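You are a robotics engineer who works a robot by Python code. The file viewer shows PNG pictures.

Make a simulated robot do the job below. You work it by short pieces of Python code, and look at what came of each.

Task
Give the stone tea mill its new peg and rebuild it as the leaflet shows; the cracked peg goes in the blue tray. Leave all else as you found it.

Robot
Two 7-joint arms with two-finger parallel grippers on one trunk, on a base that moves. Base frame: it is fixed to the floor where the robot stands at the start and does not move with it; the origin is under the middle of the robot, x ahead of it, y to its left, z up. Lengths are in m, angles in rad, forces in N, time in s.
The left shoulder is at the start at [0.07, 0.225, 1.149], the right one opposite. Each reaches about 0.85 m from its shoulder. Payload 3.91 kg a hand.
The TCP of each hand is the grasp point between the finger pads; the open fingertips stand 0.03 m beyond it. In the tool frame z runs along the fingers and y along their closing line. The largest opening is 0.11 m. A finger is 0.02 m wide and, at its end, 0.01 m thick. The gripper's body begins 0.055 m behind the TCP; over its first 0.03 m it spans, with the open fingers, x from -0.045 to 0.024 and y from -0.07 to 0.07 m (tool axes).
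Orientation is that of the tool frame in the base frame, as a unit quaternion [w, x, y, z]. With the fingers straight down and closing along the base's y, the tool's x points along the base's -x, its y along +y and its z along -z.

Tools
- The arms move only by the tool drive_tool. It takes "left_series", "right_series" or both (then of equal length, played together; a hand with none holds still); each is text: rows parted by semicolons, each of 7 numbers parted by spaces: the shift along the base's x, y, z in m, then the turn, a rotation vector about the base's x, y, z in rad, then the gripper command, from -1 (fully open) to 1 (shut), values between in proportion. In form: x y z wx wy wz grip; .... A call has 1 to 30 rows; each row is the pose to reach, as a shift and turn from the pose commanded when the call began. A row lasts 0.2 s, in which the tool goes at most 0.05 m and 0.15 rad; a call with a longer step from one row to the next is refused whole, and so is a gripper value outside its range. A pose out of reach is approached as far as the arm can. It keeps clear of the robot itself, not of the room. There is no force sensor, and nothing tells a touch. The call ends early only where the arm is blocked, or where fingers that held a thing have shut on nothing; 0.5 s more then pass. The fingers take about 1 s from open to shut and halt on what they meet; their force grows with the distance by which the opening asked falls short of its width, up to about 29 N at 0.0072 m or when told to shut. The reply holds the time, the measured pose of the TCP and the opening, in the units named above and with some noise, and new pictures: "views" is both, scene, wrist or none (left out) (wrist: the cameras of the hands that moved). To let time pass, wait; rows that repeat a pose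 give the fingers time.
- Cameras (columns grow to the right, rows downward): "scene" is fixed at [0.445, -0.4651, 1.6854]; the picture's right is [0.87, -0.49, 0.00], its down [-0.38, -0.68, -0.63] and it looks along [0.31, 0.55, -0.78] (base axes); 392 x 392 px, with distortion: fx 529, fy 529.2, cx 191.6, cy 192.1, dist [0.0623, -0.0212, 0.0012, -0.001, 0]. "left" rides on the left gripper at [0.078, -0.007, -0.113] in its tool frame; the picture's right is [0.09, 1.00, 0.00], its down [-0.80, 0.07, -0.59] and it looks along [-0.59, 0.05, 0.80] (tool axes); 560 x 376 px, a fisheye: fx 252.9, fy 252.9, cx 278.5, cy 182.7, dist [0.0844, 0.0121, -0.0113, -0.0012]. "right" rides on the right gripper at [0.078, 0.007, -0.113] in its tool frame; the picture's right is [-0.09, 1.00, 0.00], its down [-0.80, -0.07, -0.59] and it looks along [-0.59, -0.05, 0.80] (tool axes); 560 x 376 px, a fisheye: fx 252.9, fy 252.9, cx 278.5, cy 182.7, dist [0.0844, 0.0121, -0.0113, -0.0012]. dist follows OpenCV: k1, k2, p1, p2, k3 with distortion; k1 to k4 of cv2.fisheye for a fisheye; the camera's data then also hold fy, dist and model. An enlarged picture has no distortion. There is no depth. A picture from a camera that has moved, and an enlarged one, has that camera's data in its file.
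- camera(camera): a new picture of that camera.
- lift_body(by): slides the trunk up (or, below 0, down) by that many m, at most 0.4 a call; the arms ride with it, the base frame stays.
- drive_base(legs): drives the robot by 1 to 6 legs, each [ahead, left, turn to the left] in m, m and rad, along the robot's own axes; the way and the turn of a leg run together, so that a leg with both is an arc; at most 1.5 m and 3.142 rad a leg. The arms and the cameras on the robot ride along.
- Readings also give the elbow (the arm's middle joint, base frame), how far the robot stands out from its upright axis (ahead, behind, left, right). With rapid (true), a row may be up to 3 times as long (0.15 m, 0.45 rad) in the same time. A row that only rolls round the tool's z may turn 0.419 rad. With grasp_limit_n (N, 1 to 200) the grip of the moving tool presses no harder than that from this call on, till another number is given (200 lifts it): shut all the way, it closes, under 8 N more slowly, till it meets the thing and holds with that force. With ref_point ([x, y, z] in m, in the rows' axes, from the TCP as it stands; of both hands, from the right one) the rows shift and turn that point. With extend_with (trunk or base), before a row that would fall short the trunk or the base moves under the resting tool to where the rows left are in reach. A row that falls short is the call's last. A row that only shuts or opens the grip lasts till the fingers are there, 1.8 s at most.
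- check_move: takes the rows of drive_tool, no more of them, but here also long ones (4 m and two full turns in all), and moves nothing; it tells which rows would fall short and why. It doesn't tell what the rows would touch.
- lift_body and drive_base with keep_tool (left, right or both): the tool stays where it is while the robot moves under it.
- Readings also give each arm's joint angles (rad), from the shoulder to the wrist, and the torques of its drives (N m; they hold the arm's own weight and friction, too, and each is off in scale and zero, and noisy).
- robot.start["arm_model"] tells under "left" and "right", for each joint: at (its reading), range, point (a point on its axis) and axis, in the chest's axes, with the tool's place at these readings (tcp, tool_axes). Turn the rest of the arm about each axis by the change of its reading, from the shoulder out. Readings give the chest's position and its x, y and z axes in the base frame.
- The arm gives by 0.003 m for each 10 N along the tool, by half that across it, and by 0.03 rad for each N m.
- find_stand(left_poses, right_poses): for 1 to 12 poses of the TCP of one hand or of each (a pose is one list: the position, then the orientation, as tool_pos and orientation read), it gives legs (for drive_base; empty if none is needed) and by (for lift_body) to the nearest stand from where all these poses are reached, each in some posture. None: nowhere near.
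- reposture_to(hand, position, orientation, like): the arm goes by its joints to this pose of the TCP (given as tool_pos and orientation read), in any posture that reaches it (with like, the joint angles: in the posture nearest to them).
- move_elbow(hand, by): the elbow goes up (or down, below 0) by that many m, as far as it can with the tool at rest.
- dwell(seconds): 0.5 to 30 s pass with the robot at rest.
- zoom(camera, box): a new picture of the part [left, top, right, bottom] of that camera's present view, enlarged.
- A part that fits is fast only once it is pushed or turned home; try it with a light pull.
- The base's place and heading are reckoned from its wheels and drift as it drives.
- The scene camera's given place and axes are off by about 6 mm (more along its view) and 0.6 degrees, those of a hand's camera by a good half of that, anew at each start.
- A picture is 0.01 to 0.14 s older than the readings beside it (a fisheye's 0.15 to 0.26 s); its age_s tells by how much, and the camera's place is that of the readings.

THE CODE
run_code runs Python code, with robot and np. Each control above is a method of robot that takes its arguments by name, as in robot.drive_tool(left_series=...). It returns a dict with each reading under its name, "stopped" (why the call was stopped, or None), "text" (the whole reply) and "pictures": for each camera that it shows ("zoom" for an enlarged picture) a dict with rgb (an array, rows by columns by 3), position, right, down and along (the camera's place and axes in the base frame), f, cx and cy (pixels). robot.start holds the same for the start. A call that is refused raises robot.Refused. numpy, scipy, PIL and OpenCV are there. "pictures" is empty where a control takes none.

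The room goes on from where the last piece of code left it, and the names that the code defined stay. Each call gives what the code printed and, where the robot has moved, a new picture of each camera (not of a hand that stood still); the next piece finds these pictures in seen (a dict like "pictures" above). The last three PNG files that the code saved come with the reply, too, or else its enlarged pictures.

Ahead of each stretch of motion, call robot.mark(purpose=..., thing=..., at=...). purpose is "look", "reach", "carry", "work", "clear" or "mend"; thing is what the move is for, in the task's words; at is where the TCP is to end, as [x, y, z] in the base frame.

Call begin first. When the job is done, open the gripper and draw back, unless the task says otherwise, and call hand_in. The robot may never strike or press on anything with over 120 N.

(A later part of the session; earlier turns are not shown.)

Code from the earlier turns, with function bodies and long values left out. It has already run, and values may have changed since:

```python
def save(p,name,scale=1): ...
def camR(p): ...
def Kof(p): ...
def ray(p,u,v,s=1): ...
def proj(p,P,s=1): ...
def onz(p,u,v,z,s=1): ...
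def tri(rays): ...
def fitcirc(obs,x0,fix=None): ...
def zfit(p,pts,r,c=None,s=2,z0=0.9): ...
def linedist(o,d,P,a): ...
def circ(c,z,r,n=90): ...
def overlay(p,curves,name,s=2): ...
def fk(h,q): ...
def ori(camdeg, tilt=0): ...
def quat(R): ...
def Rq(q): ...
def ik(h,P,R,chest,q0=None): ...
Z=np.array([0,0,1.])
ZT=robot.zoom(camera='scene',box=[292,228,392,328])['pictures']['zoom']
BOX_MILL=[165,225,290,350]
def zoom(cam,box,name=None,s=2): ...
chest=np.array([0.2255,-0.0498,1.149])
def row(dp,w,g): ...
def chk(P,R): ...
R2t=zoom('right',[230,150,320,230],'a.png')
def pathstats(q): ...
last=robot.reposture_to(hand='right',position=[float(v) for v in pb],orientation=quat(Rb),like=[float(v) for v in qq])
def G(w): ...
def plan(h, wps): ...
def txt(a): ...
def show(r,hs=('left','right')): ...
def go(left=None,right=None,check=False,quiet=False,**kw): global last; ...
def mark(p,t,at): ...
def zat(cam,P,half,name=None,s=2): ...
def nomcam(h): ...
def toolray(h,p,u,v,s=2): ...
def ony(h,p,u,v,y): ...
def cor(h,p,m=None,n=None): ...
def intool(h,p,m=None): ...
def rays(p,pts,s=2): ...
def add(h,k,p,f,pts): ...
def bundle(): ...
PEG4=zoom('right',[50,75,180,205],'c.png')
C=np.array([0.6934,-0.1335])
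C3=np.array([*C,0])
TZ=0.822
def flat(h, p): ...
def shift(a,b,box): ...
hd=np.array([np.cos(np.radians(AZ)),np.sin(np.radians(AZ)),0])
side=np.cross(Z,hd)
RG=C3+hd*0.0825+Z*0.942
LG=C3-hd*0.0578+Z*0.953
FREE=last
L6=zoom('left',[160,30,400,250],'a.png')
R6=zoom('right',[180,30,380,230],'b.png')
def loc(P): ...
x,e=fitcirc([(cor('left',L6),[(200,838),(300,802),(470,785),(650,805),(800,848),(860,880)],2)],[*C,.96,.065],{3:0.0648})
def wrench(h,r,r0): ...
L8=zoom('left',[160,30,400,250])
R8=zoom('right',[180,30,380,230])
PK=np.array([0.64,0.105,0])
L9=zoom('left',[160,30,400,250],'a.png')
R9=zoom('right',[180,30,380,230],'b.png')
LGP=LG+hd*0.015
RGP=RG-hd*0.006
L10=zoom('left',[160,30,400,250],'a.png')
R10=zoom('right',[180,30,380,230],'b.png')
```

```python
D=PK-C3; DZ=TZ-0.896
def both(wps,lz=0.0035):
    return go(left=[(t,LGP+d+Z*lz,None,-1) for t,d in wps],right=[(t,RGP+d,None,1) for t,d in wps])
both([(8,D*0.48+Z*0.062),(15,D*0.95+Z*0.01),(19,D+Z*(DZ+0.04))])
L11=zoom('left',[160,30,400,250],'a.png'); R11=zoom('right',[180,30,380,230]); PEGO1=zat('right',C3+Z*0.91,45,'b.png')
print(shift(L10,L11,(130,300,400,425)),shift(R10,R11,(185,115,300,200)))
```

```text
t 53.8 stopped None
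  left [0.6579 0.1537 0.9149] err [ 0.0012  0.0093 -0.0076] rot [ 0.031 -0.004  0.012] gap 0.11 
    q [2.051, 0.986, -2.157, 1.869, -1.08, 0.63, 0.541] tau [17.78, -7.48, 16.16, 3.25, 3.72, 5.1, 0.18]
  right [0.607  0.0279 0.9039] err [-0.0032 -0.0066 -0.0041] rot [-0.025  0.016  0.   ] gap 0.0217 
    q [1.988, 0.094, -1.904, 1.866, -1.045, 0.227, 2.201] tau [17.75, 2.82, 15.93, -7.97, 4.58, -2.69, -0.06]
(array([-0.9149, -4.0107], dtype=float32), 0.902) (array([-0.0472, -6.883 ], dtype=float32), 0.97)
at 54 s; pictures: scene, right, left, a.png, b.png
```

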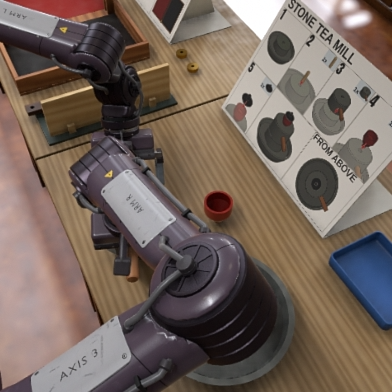

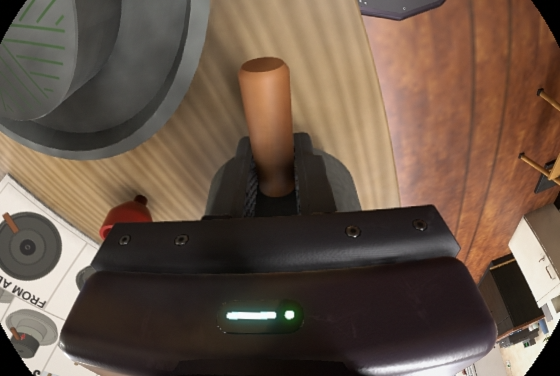

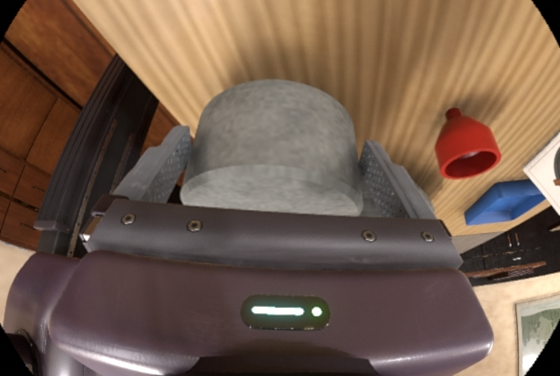

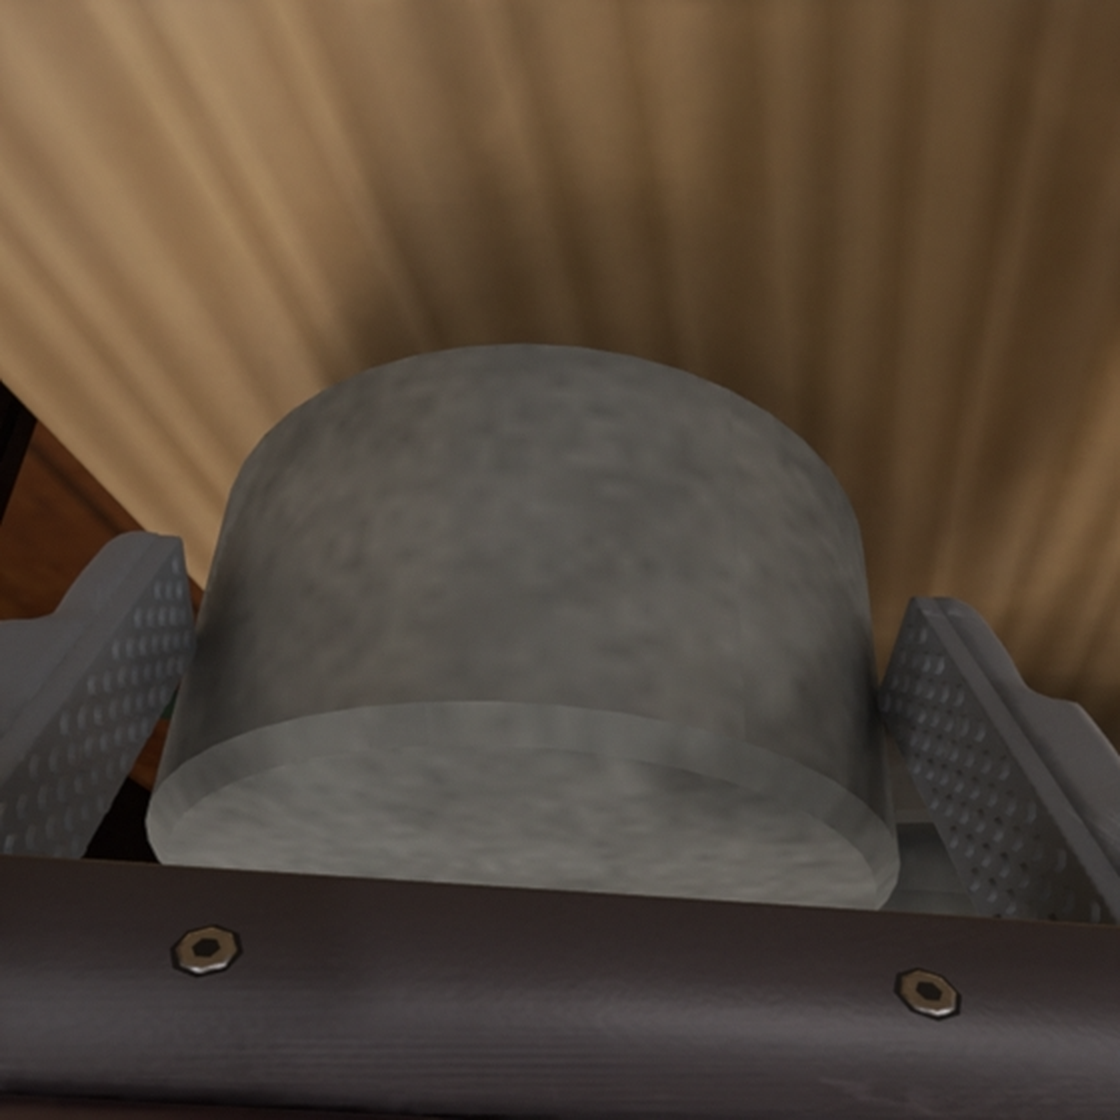

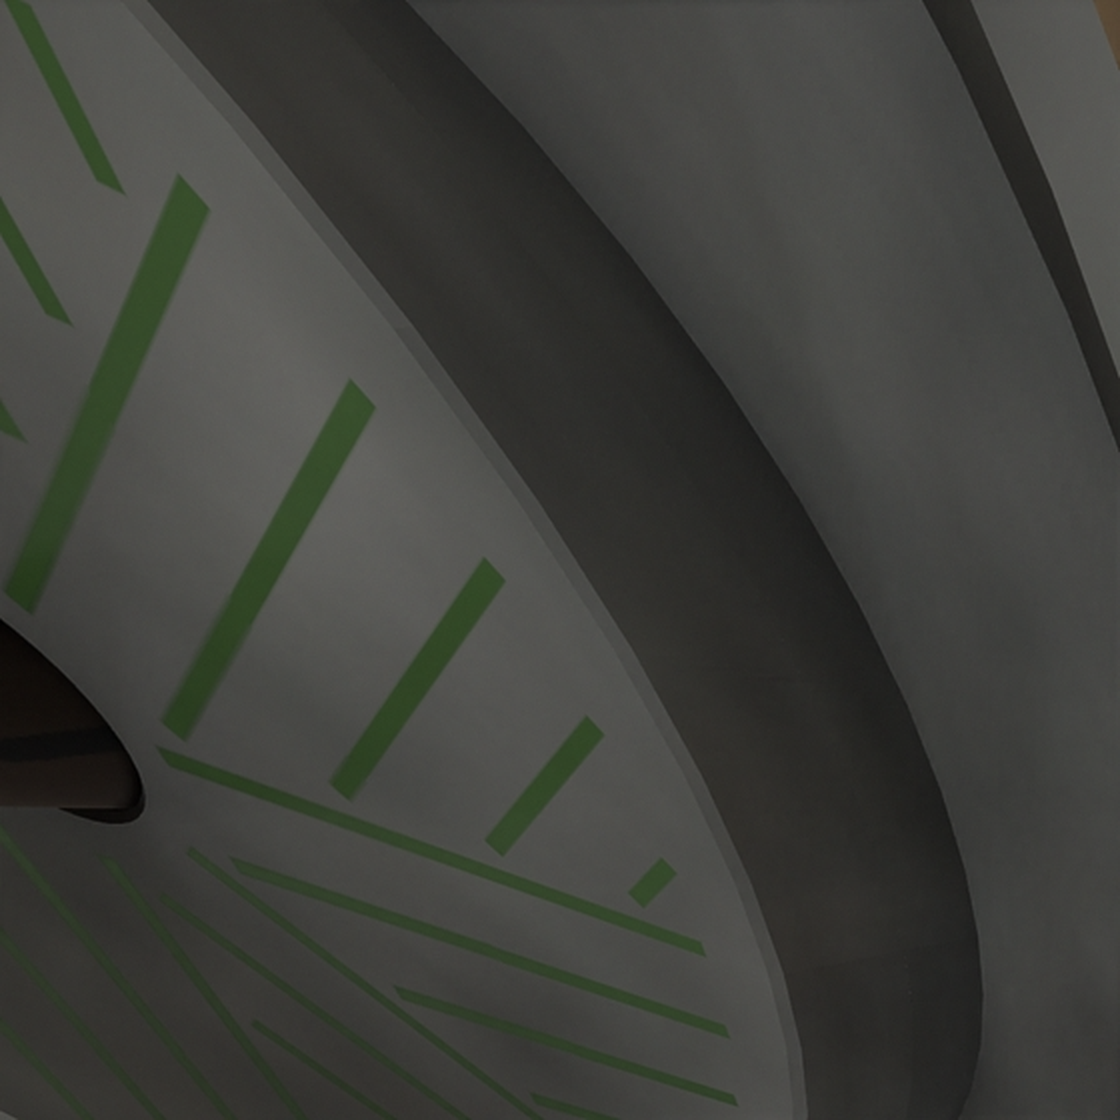

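```python
DD=D+Z*DZ
go(left=[(4,LGP+DD+Z*0.0155,None,-1),(9,LGP+DD+Z*0.002,None,-1)],right=[(4,RGP+DD+Z*0.011,None,1),(9,RGP+DD+Z*0.0005,None,1)])
DOWN=last
L12=zoom('left',[160,30,400,250],'a.png')
```

```text
t 55.8 stopped None
  left [0.6585 0.1539 0.8823] err [0.0018 0.0095 0.0013] rot [0.021 0.005 0.014] gap 0.11 
    q [1.963, 0.97, -2.171, 1.824, -1.021, 0.602, 0.511] tau [10.64, -7.69, 9.71, 3.67, 2.84, 2.65, -0.19]
  right [0.6081 0.0295 0.8681] err [-0.0021 -0.005  -0.0004] rot [-0.017  0.01   0.   ] gap 0.0217 
    q [1.925, 0.068, -1.972, 1.838, -0.984, 0.155, 2.183] tau [14.02, -0.57, 13.73, -6.09, 4.49, -2.16, 0.02]
at 56 s; pictures: scene, right, left, a.png
```

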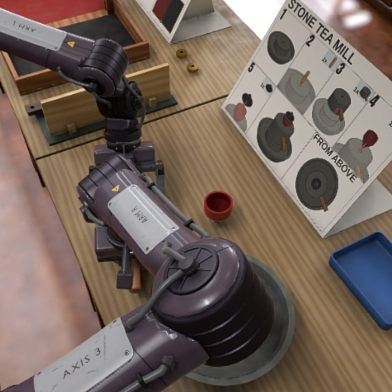

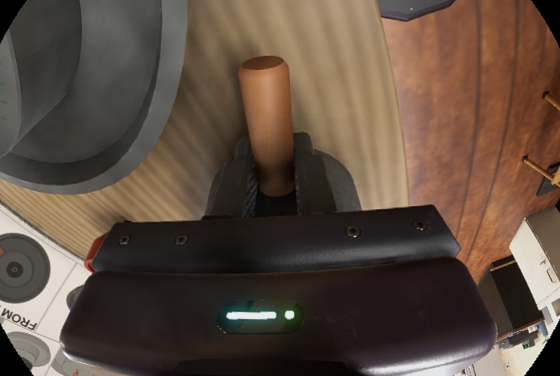

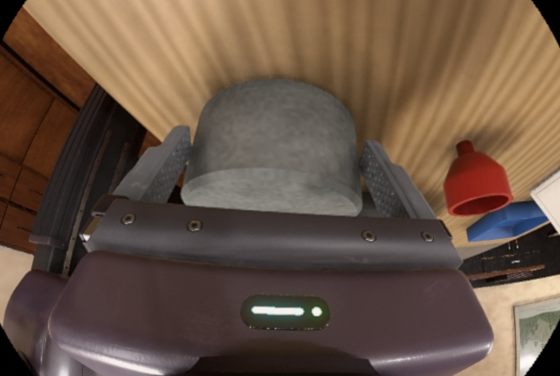

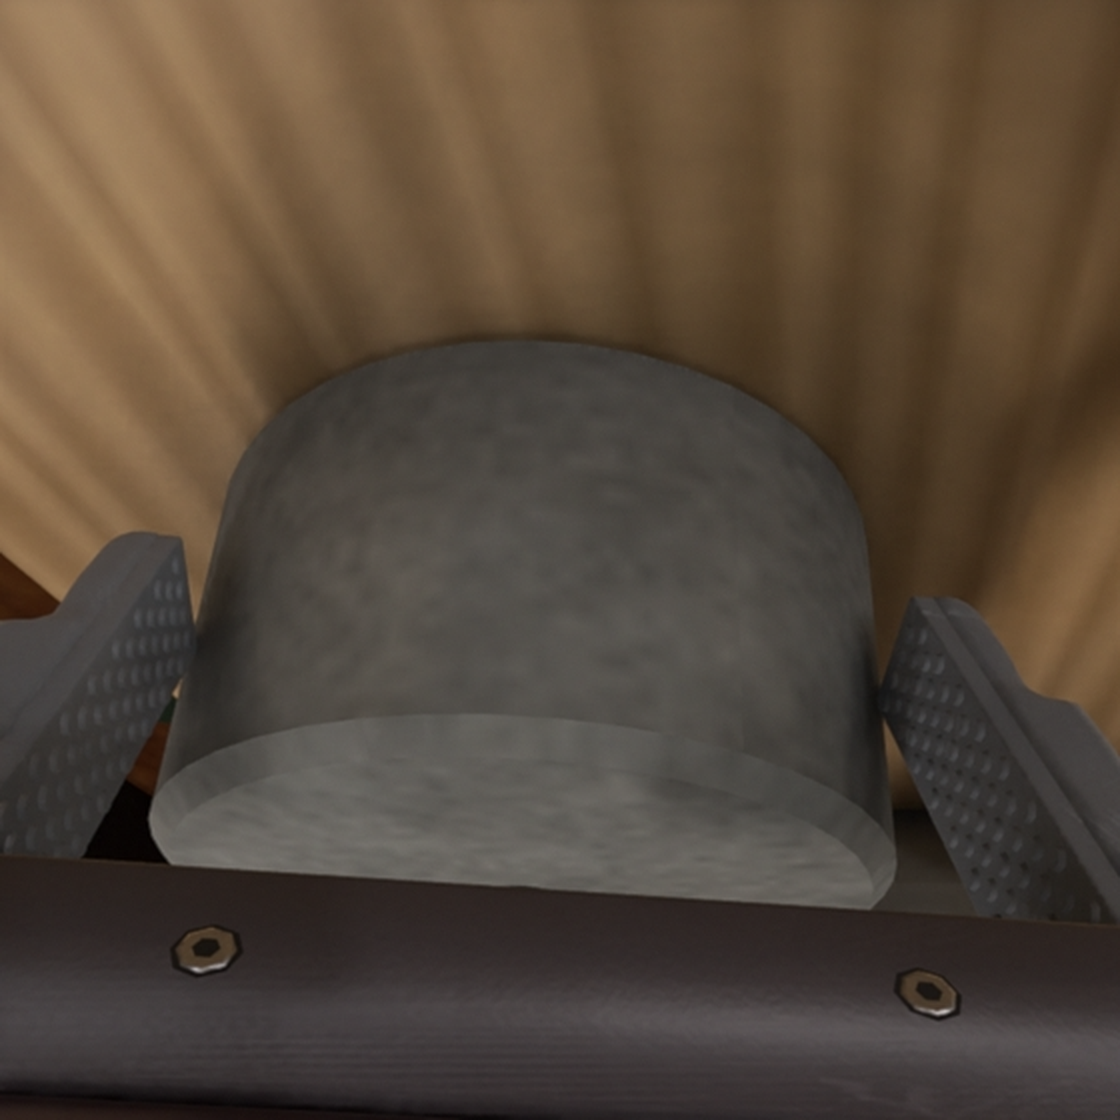

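```python
qc=np.array(last['right_joint angles'])
for az,tl in ((200,-20),(200,-15),(215,-15)):
    print(az,tl,ik('right',C3+Z*0.94,ori(az,tl),chest,qc),ik('right',C3+Z*0.99,ori(az,tl),chest,qc)[1:])
LG2=LG+DD+Z*0.0; RG2=RG+DD
mark('clear','upper stone of the mill',RG2+Z*0.08)
go(left=[(3,LG2+hd*0.004+Z*0.002,None,-1),(6,LG2-hd*0.008+Z*0.002,None,-1)],right=[(3,RG2+Z*0.0005,None,1),(4,RG2+Z*0.0005,None,G(0.045)),(6,RG2+Z*0.0005,None,G(0.045))])
FREE2=last
L13=zoom('left',[160,30,400,250]); R13=zoom('right',[180,30,380,230])
RO=ori(200,-18)
mark('reach','cracked peg',C3+Z*0.935)
go(right=[(5,RG2+hd*0.012+Z*0.085,None,G(0.045)),(13,C3+[-0.012,0.012,0.985],ori(205,-15),G(0.045)),(16,C3+Z*0.965-RO[:,2]*0.018,RO,G(0.045))])
PEGO2=zat('right',C3+Z*0.90,85,'a.png'); zoom('scene',BOX_MILL,'b.png')
```

```text
200 -20 (array([ 2.1398,  0.0582, -2.3421,  1.4328, -1.2178,  0.9394,  2.3712]), np.float64(5.5094578886855e-06), np.float64(0.22353152699681678)) (np.float64(8.052567712648312e-06), np.float64(0.17190409755800928))
200 -15 (array([ 2.138 ,  0.1505, -2.2608,  1.5204, -1.2083,  0.802 ,  2.4318]), np.float64(2.7487894290407016e-06), np.float64(0.2577634091526053)) (np.float64(4.220713922128313e-06), np.float64(0.2515828285053656))
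215 -15 (array([ 2.1665,  0.0995, -2.2918,  1.5312, -1.1984,  0.7932,  2.2026]), np.float64(3.7718093044720874e-06), np.float64(0.2676666843737425)) (np.float64(5.40799259808139e-06), np.float64(0.23849055088905757))
t 58.1 stopped None
  left [0.6641 0.1648 0.8794] err [-0.0015 -0.0008 -0.0016] rot [ 0.     0.003 -0.001] gap 0.1099 
    q [1.923, 0.993, -2.135, 1.778, -1.059, 0.618, 0.429] tau [14.06, -3.73, 8.61, -2.27, 0.48, 0.36, 0.18]
  right [0.6068 0.0277 0.8691] err [-0.0011 -0.0013  0.0006] rot [ 0.001 -0.003  0.001] gap 0.0448 
    q [1.925, 0.086, -1.97, 1.857, -0.974, 0.134, 2.183] tau [14.04, 2.18, 8.0, -2.08, 0.18, -0.12, 0.0]
t 61.9 stopped None
  right [ 0.6995 -0.1321  0.9831] err [ 0.0009 -0.0005  0.001 ] rot [-0.002  0.002  0.001] gap 0.0448 
    q [2.251, 0.073, -2.334, 1.454, -1.255, 0.993, 2.34] tau [15.81, 2.77, 4.67, -4.67, -0.41, 0.12, 0.03]
at 62 s; pictures: scene, right, left, a.png, b.png
```

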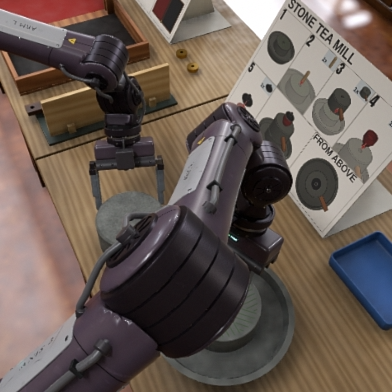

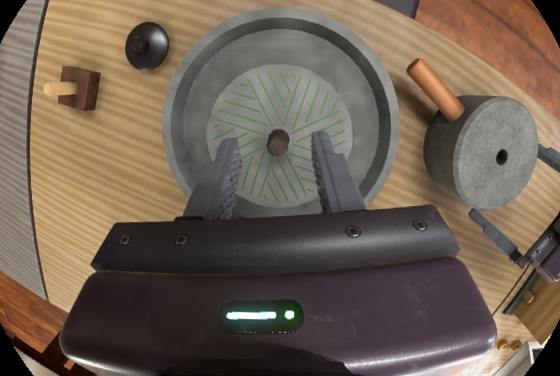

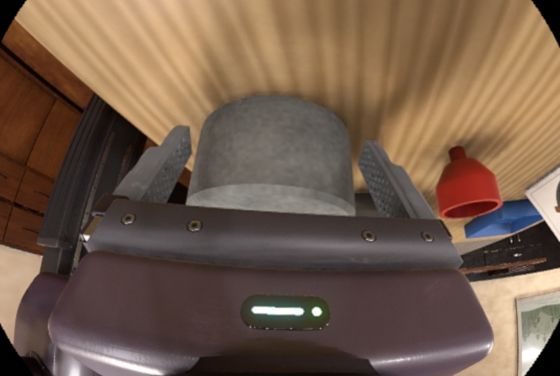

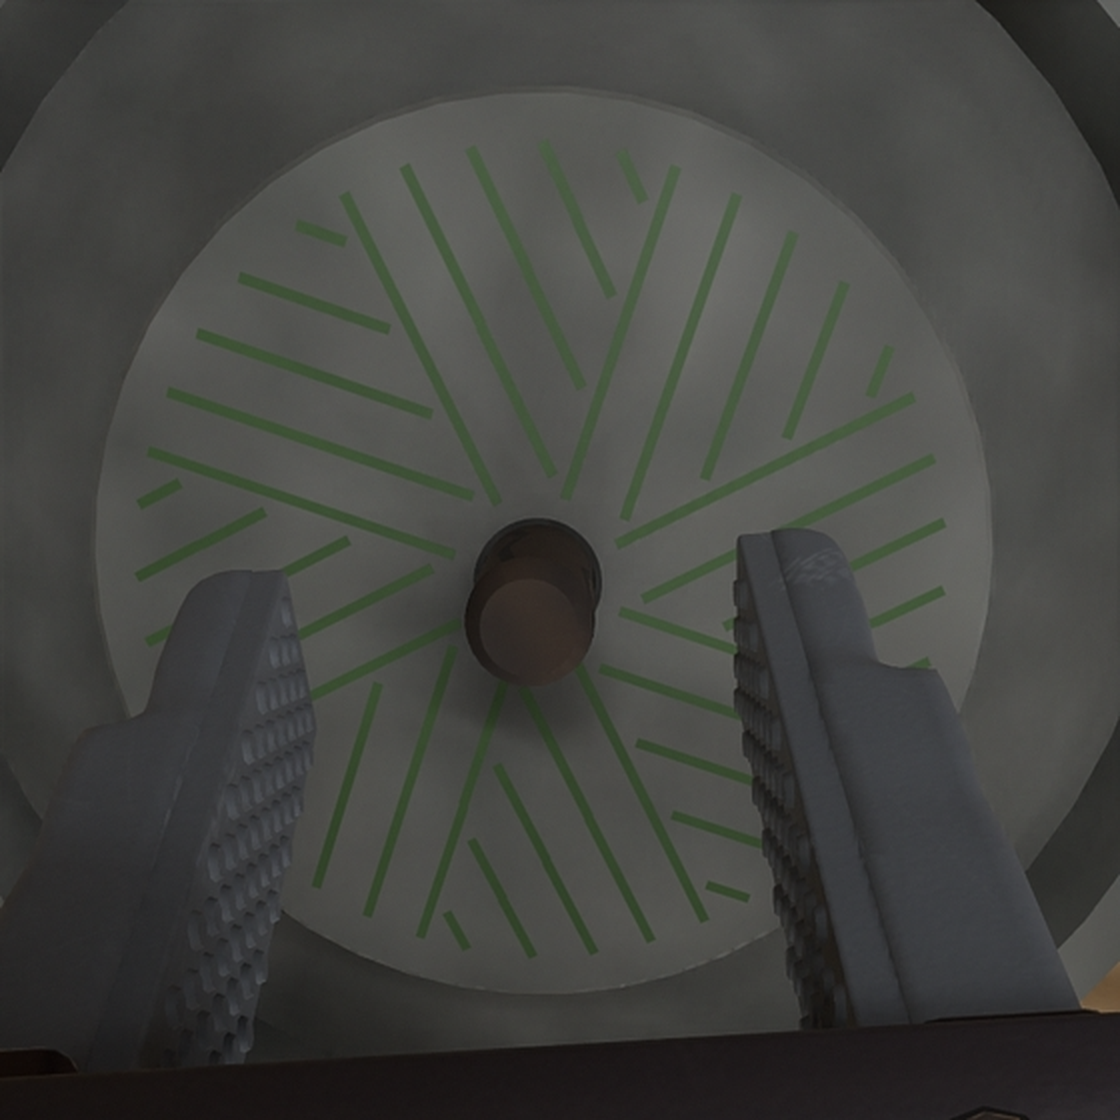

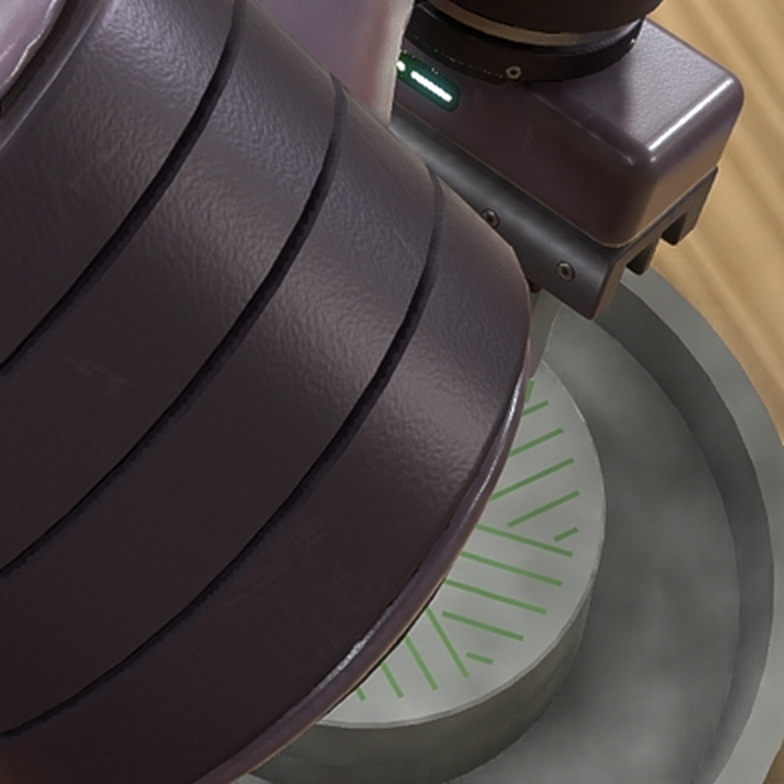

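```python
q=cor('right',PEGO2)
LOW=[(96,540),(150,325),(300,150),(545,85),(750,135),(900,265),(993,520),(975,680),(400,972),(545,994),(680,974)]
print('lower stone',fitcirc([(q,LOW,2)],[*C,.895,.065],{3:.0648}))
print('hole',onz(q,538,579,0.897,2),np.linalg.norm(onz(q,475,579,0.897,2)-onz(q,602,579,0.897,2)))
q4=cor('right',PEG4); print('new peg flat',fitcirc([(q4,[(240,858),(275,836),(340,850),(395,895),(403,930),(370,950),(300,935),(255,897)],2)],[.7,-.404,.885,.006],{2:.885}))
for z in (0.915,0.92,0.925,0.93,0.935): print(z,onz(q,529,629,z,2),np.linalg.norm(onz(q,479,629,z,2)-onz(q,579,629,z,2)))
qt=cor('right',R2t)
for a,b in (((215,372),(742,748)),((1000,520),(312,200)),((822,850),(675,26))): print('tray rim',tri([ray(qt,*a,2),ray(ZT,*b,2)]),onz(qt,*a,0.849,2))
print(onz(qt,113,738,0.849,2),'foot',onz(qt,230,280,TZ,2),onz(qt,988,428,TZ,2))
STN=zoom('right',[400,50,555,220],'a.png')
```

```text
lower stone (array([ 0.6935, -0.1346,  0.8934,  0.0648]), np.float64(0.0007337343121954082))
hole [ 0.6926 -0.1351  0.897 ] 0.018021132167058147
new peg flat (array([ 0.6986, -0.4025,  0.885 ,  0.006 ]), np.float64(0.0002280333486577484))
0.915 [ 0.6964 -0.1346  0.915 ] 0.013147881706830379
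0.92 [ 0.6955 -0.1347  0.92  ] 0.012815233442957043
0.925 [ 0.6945 -0.1348  0.925 ] 0.012482585179083705
0.93 [ 0.6936 -0.1349  0.93  ] 0.012149936915210427
0.935 [ 0.6927 -0.1349  0.935 ] 0.011817288651337117
tray rim (array([ 0.9143, -0.2882,  0.8664]), [0.0016706516680480485, 0.001670651668048067]) [ 0.9326 -0.285   0.849 ]
tray rim (array([ 0.9275, -0.1337,  0.8554]), [0.00020567209080057252, 0.0002056720908005791]) [ 0.9339 -0.1305  0.849 ]
tray rim (array([ 1.0342, -0.1366,  0.8569]), [0.0019521549609873195, 0.0019521549609873635]) [ 1.0447 -0.1308  0.849 ]
[ 1.0448 -0.2871  0.849 ] foot [ 0.9344 -0.284   0.822 ] [ 0.9358 -0.1296  0.822 ]
at 62 s; pictures: a.png
```

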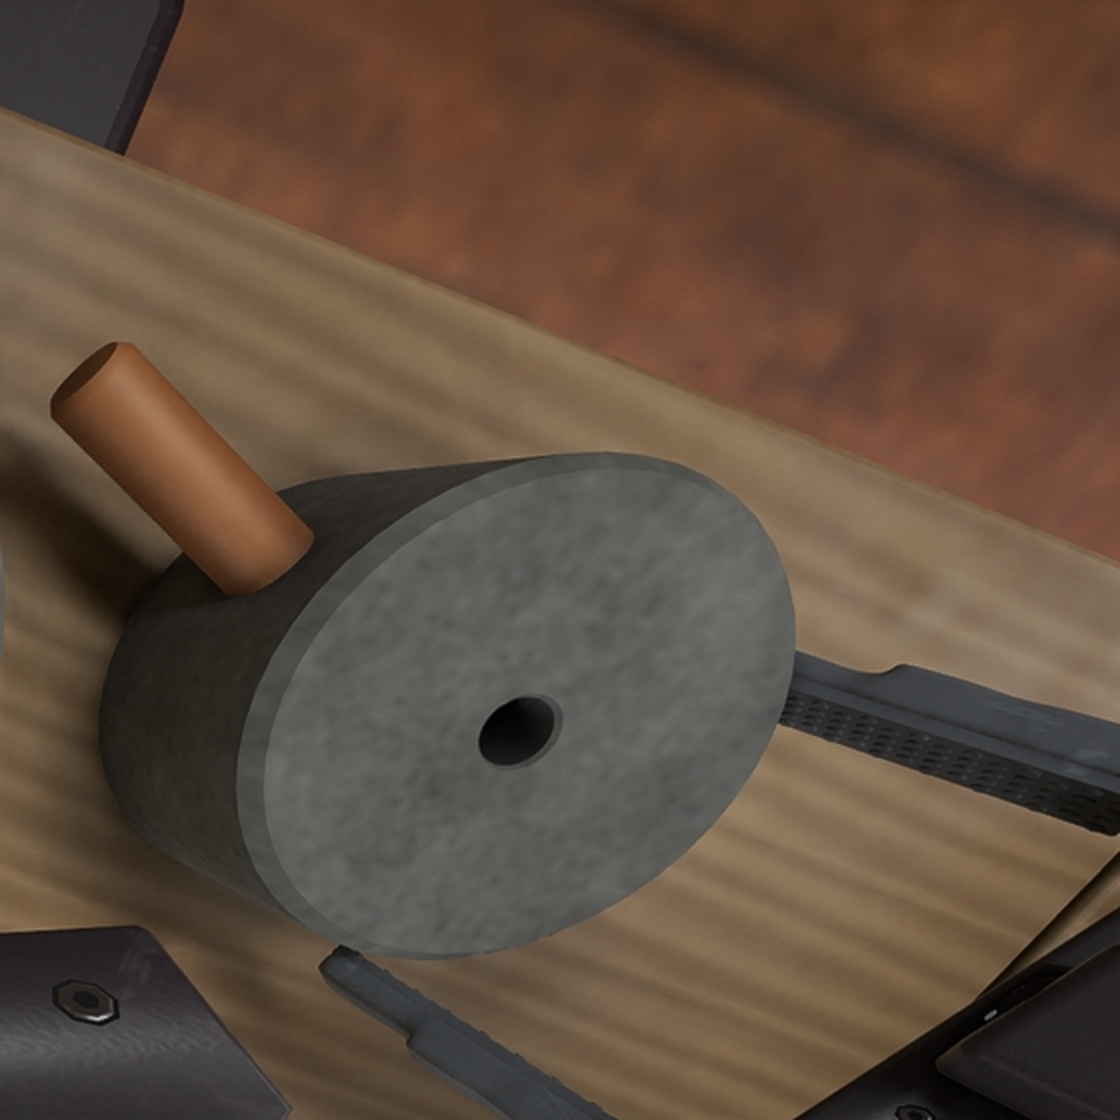

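```python
OPG=np.array([0.6932,-0.1344,0.920])-RO[:,2]*0.016
go(right=[(5,OPG,None,G(0.03)),(6,OPG,None,G(0.03)),(7,OPG,None,1)])
OP0=last; OPa=zoom('right',[215,75,335,195])
mark('carry','cracked peg',[0.962,-0.222,0.867])
go(right=[(9,OPG+Z*0.045,None,1)])
print(wrench('right',last,OP0))
OPb=zoom('right',[215,75,335,195],'a.png'); save(OPa,'b.png',2)
```

```text
t 63.6 stopped None
  right [ 0.6981 -0.1336  0.9345] err [ 0.0003 -0.0009 -0.0007] rot [-0.002  0.004  0.003] gap 0.0148 
    q [2.142, 0.098, -2.316, 1.466, -1.206, 0.881, 2.395] tau [16.03, 1.46, 5.09, -4.25, -0.37, 0.24, -0.04]
t 65.8 stopped None
  right [ 0.6981 -0.1331  0.9819] err [ 0.0003 -0.0004  0.0017] rot [0.    0.002 0.001] gap 0.0148 
    q [2.248, 0.079, -2.33, 1.461, -1.251, 0.988, 2.344] tau [16.4, 3.12, 4.62, -4.94, -0.47, 0.25, -0.04]
(array([-1.7, -2.1, -1.1]), array([ 0.34, -0.41,  0.17]))
at 66 s; pictures: scene, right, a.png, b.png
```

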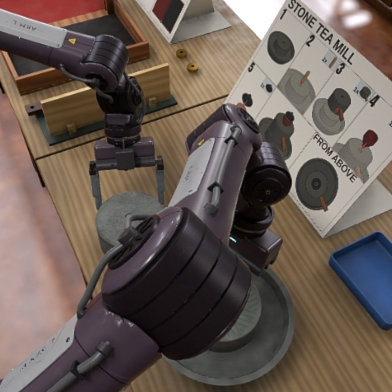

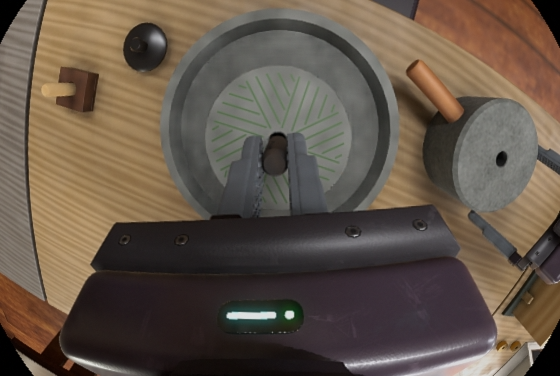

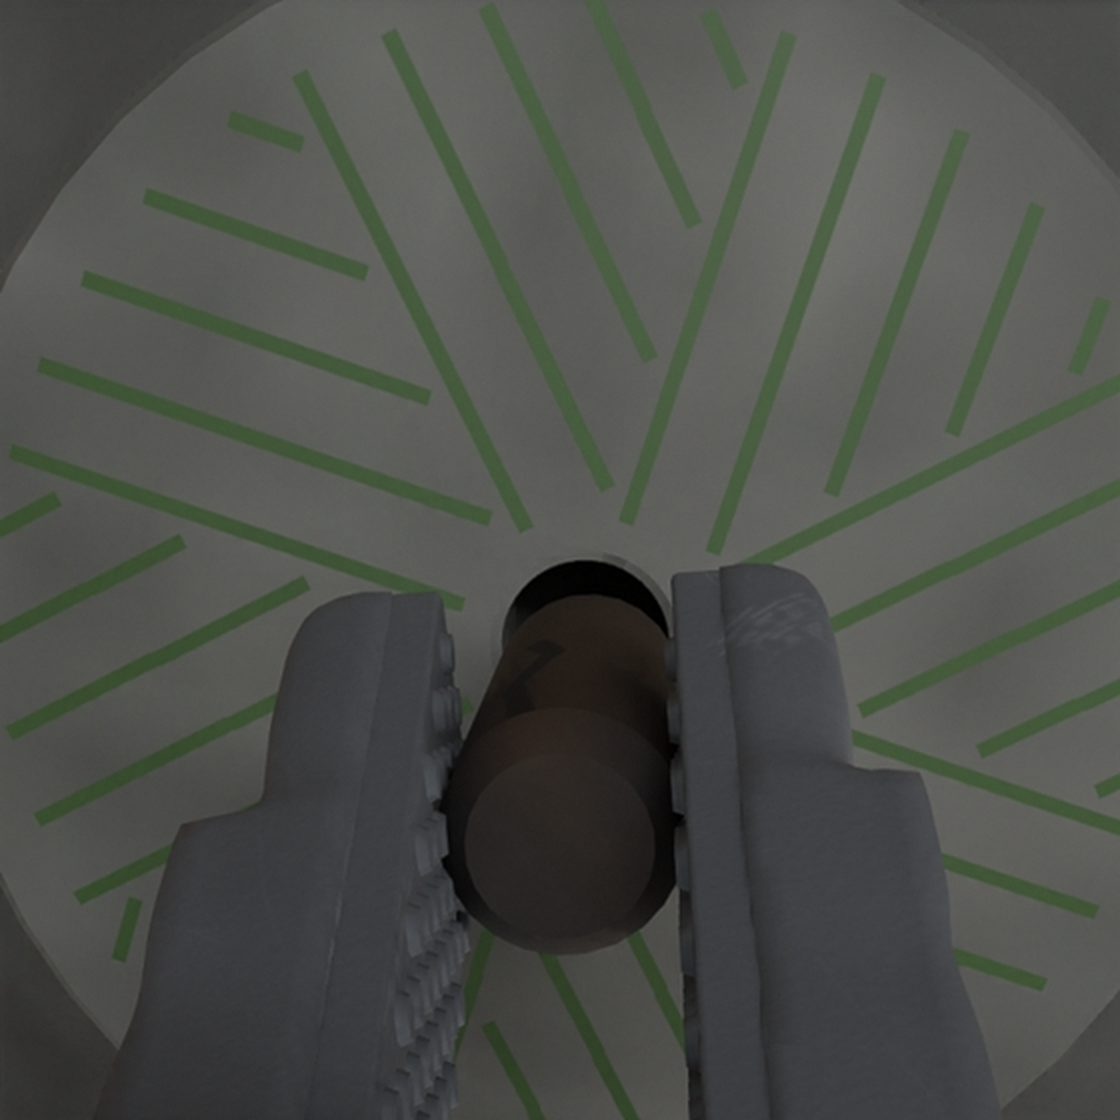

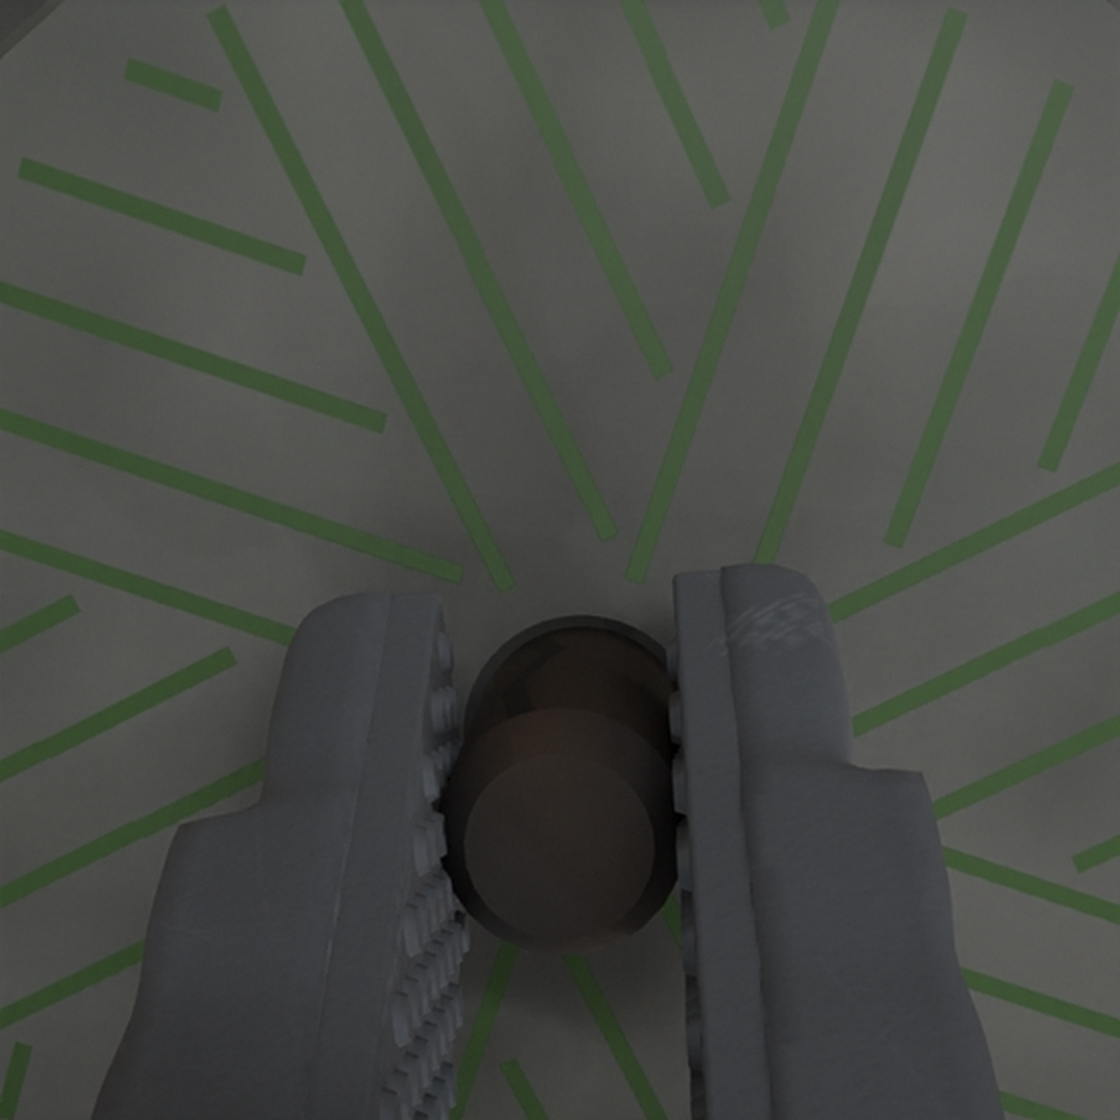

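```python
pb_t=RO.T@(np.array([0.6932,-0.1344,0.872])-OPG); pt_t=RO.T@(np.array([0.6932,-0.1344,0.932])-OPG)
RT=ori(200,48)
b=RT@pb_t; t_=RT@pt_t; print(b,t_)
TR=np.array([0.987,-0.213,0])-(b+t_)/2; TR[2]=0.8275+0.0065-b[2]; print(TR,'camera',TR+RT@np.array([0.078,0.007,-0.113]))
mark('carry','cracked peg',TR)
go(right=[(11,TR+[-0.02,0.006,0.075],ori(200,42),1),(16,TR+Z*0.008,RT,1),(18,TR,RT,1)])
zoom('right',[200,40,360,200],'a.png'); zoom('scene',[312,228,392,328],'b.png')
```

```text
[ 0.0524  0.0191 -0.0302] [ 0.0009  0.0003 -0.0058]
[ 0.9604 -0.2227  0.8642] camera [ 0.83   -0.2627  0.8819]
t 69.9 stopped None
  right [ 0.9607 -0.2242  0.8645] err [ 0.0003 -0.0015  0.0003] rot [-0.002  0.003  0.005] gap 0.0148 
    q [1.689, 0.581, -2.157, 1.26, -0.326, -0.094, 1.995] tau [19.09, -0.56, 8.41, -2.5, 1.33, -0.27, -0.04]
at 70 s; pictures: scene, right, a.png, b.png
```

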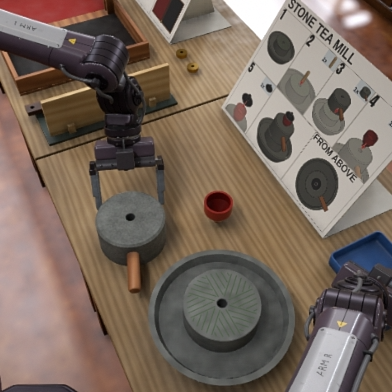

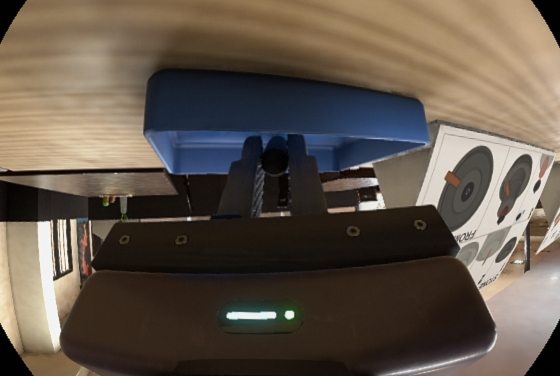

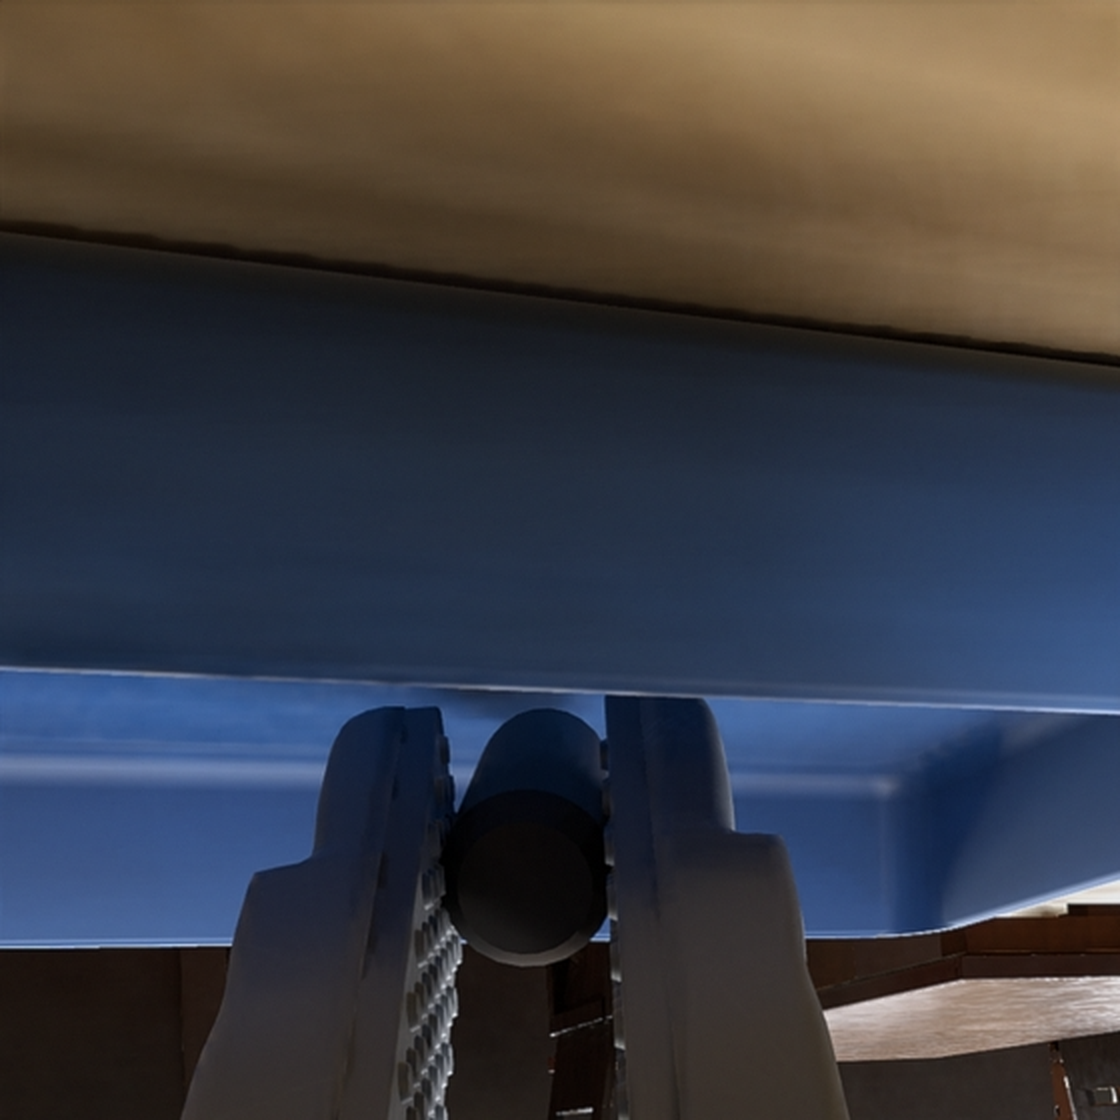

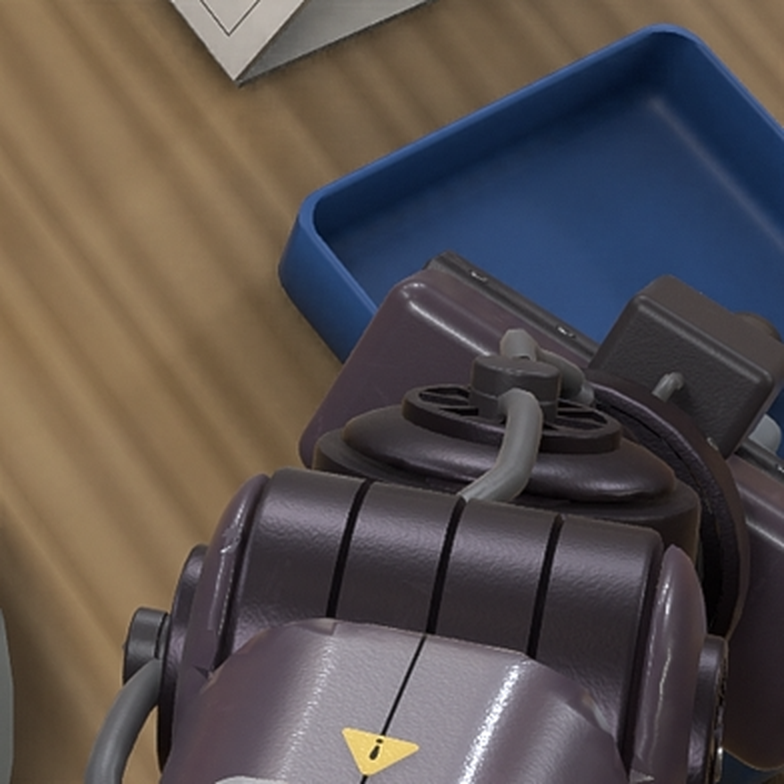

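```python
HOLE_S=zoom('scene',[188,270,253,335])
mark('clear','cracked peg',TR+Z*0.06)
go(right=[(1,TR-Z*0.003,None,1),(2,TR-Z*0.003,None,G(0.035))],quiet=True)
RN=ori(215,8); NPG=np.array([0.6995,-0.4035,0.873])-RN[:,2]*0.017
mark('reach','new peg',NPG)
go(right=[(5,TR+[-0.025,-0.012,0.07],ori(200,42),G(0.04)),(14,NPG+[0.006,0.004,0.065],ori(214,10),G(0.045)),(17,NPG+Z*0.04,RN,G(0.045))])
NP1=zoom('right',[200,40,360,200],'a.png'); zoom('scene',[292,228,392,328],'b.png'); save(HOLE_S,'c.png',2)
```

```text
t 75.3 stopped None
  right [ 0.6956 -0.4044  0.9299] err [-0.002   0.0005  0.0001] rot [ 0.    -0.001  0.002] gap 0.0447 
    q [2.21, 1.192, -2.213, 1.826, -1.33, 0.206, 1.56] tau [11.28, -6.76, 9.02, -1.76, 0.24, 0.09, -0.02]
at 75 s; pictures: scene, right, a.png, b.png, c.png
```

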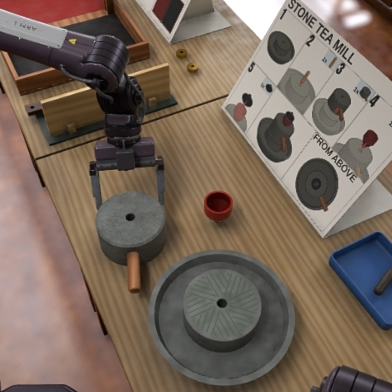

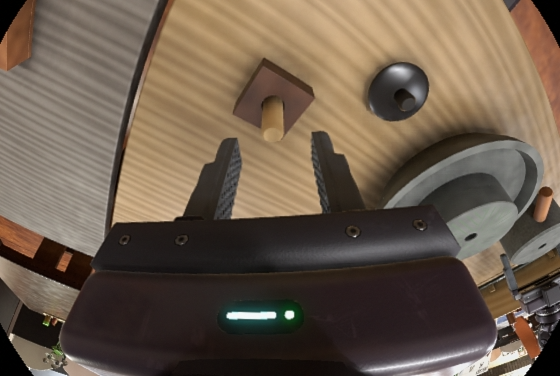

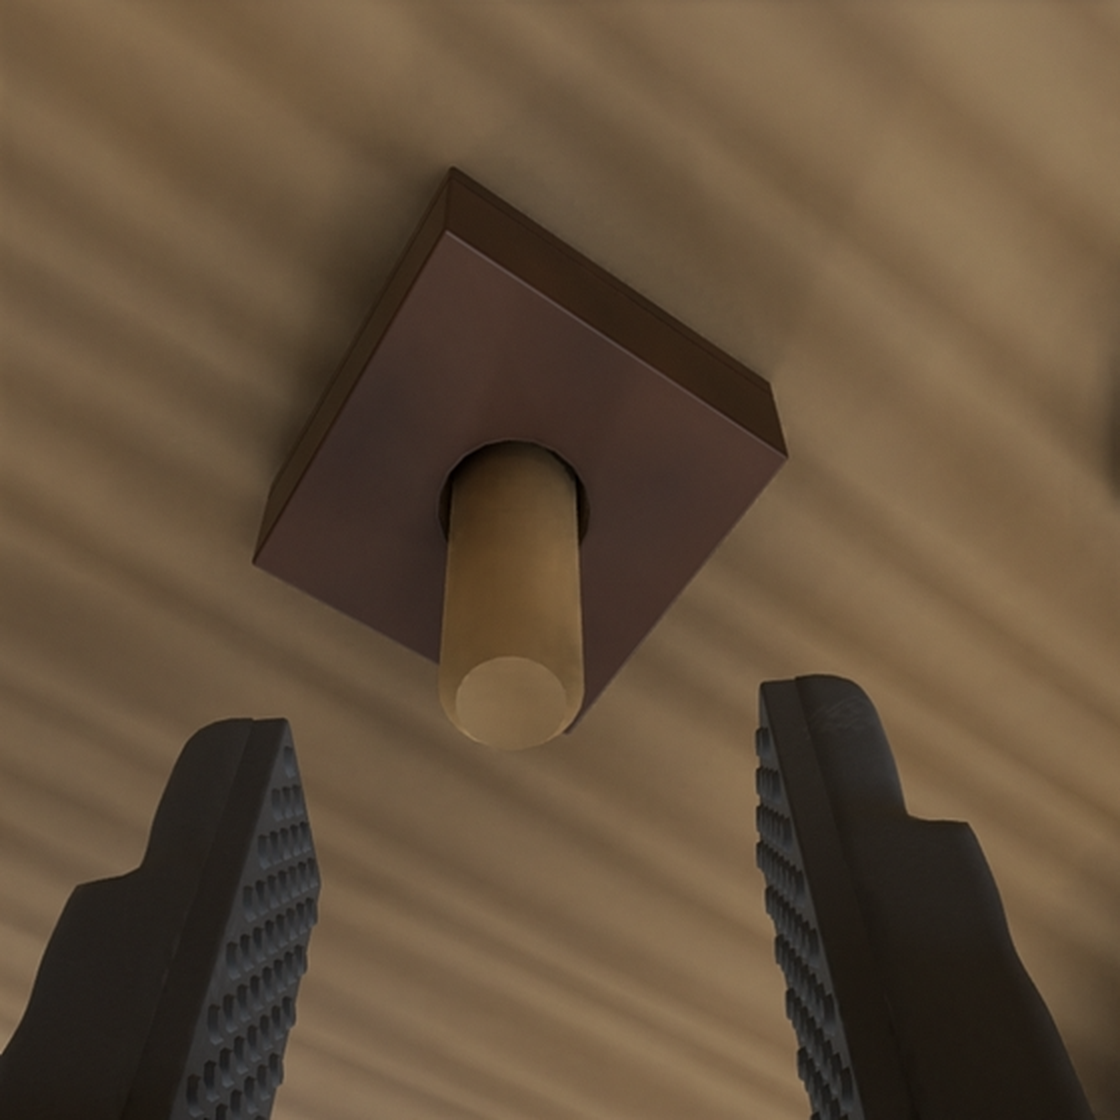

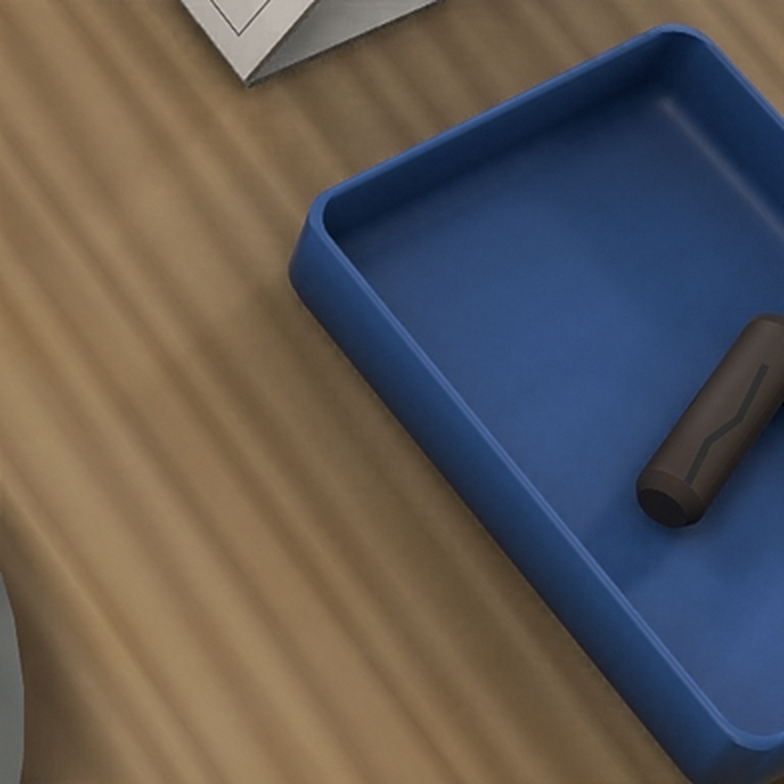

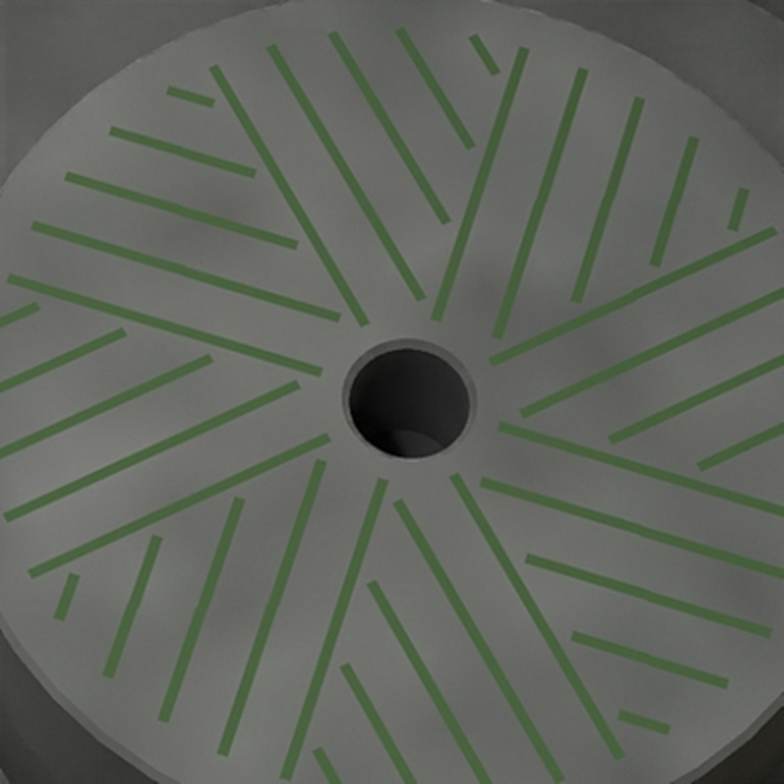

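```python
q=cor('right',NP1)
pt=onz(q,511,703,0.885,2); print('top',pt,'hole',onz(q,515,508,0.8428,2),'b4',onz(q,788,457,0.8426,2),'b1',onz(q,447,232,0.8428,2))
pxy=(pt[:2]*2+[0.6995,-0.4035])/3
NPG=np.array([*pxy,0.873])-RN[:,2]*0.017
go(right=[(5,NPG,None,G(0.03)),(6,NPG,None,G(0.03)),(7,NPG,None,1)])
NP0=last; NPa=zoom('right',[205,55,345,195],'b.png')
mark('carry','new peg',C3+Z*0.937)
go(right=[(6,NPG+Z*0.035,None,1)])
NPb=zoom('right',[205,55,345,195],'a.png')
```

```text
top [ 0.6993 -0.4038  0.885 ] hole [ 0.6987 -0.4041  0.8428] b4 [ 0.676  -0.3784  0.8426] b1 [ 0.6738 -0.4269  0.8428]
t 77.4 stopped None
  right [ 0.6975 -0.4041  0.8902] err [0.0001 0.0009 0.0004] rot [-0.002  0.005  0.002] gap 0.0146 
    q [2.11, 1.183, -2.229, 1.806, -1.237, 0.157, 1.555] tau [11.45, -5.43, 8.47, -1.49, 0.25, 0.0, -0.03]
t 78.9 stopped None
  right [ 0.6983 -0.4054  0.9249] err [ 0.0009 -0.0004  0.0001] rot [-0.002  0.005  0.002] gap 0.0146 
    q [2.203, 1.178, -2.227, 1.813, -1.312, 0.209, 1.56] tau [11.39, -5.91, 8.68, -1.68, 0.18, 0.07, -0.03]
at 79 s; pictures: scene, right, b.png, a.png
```

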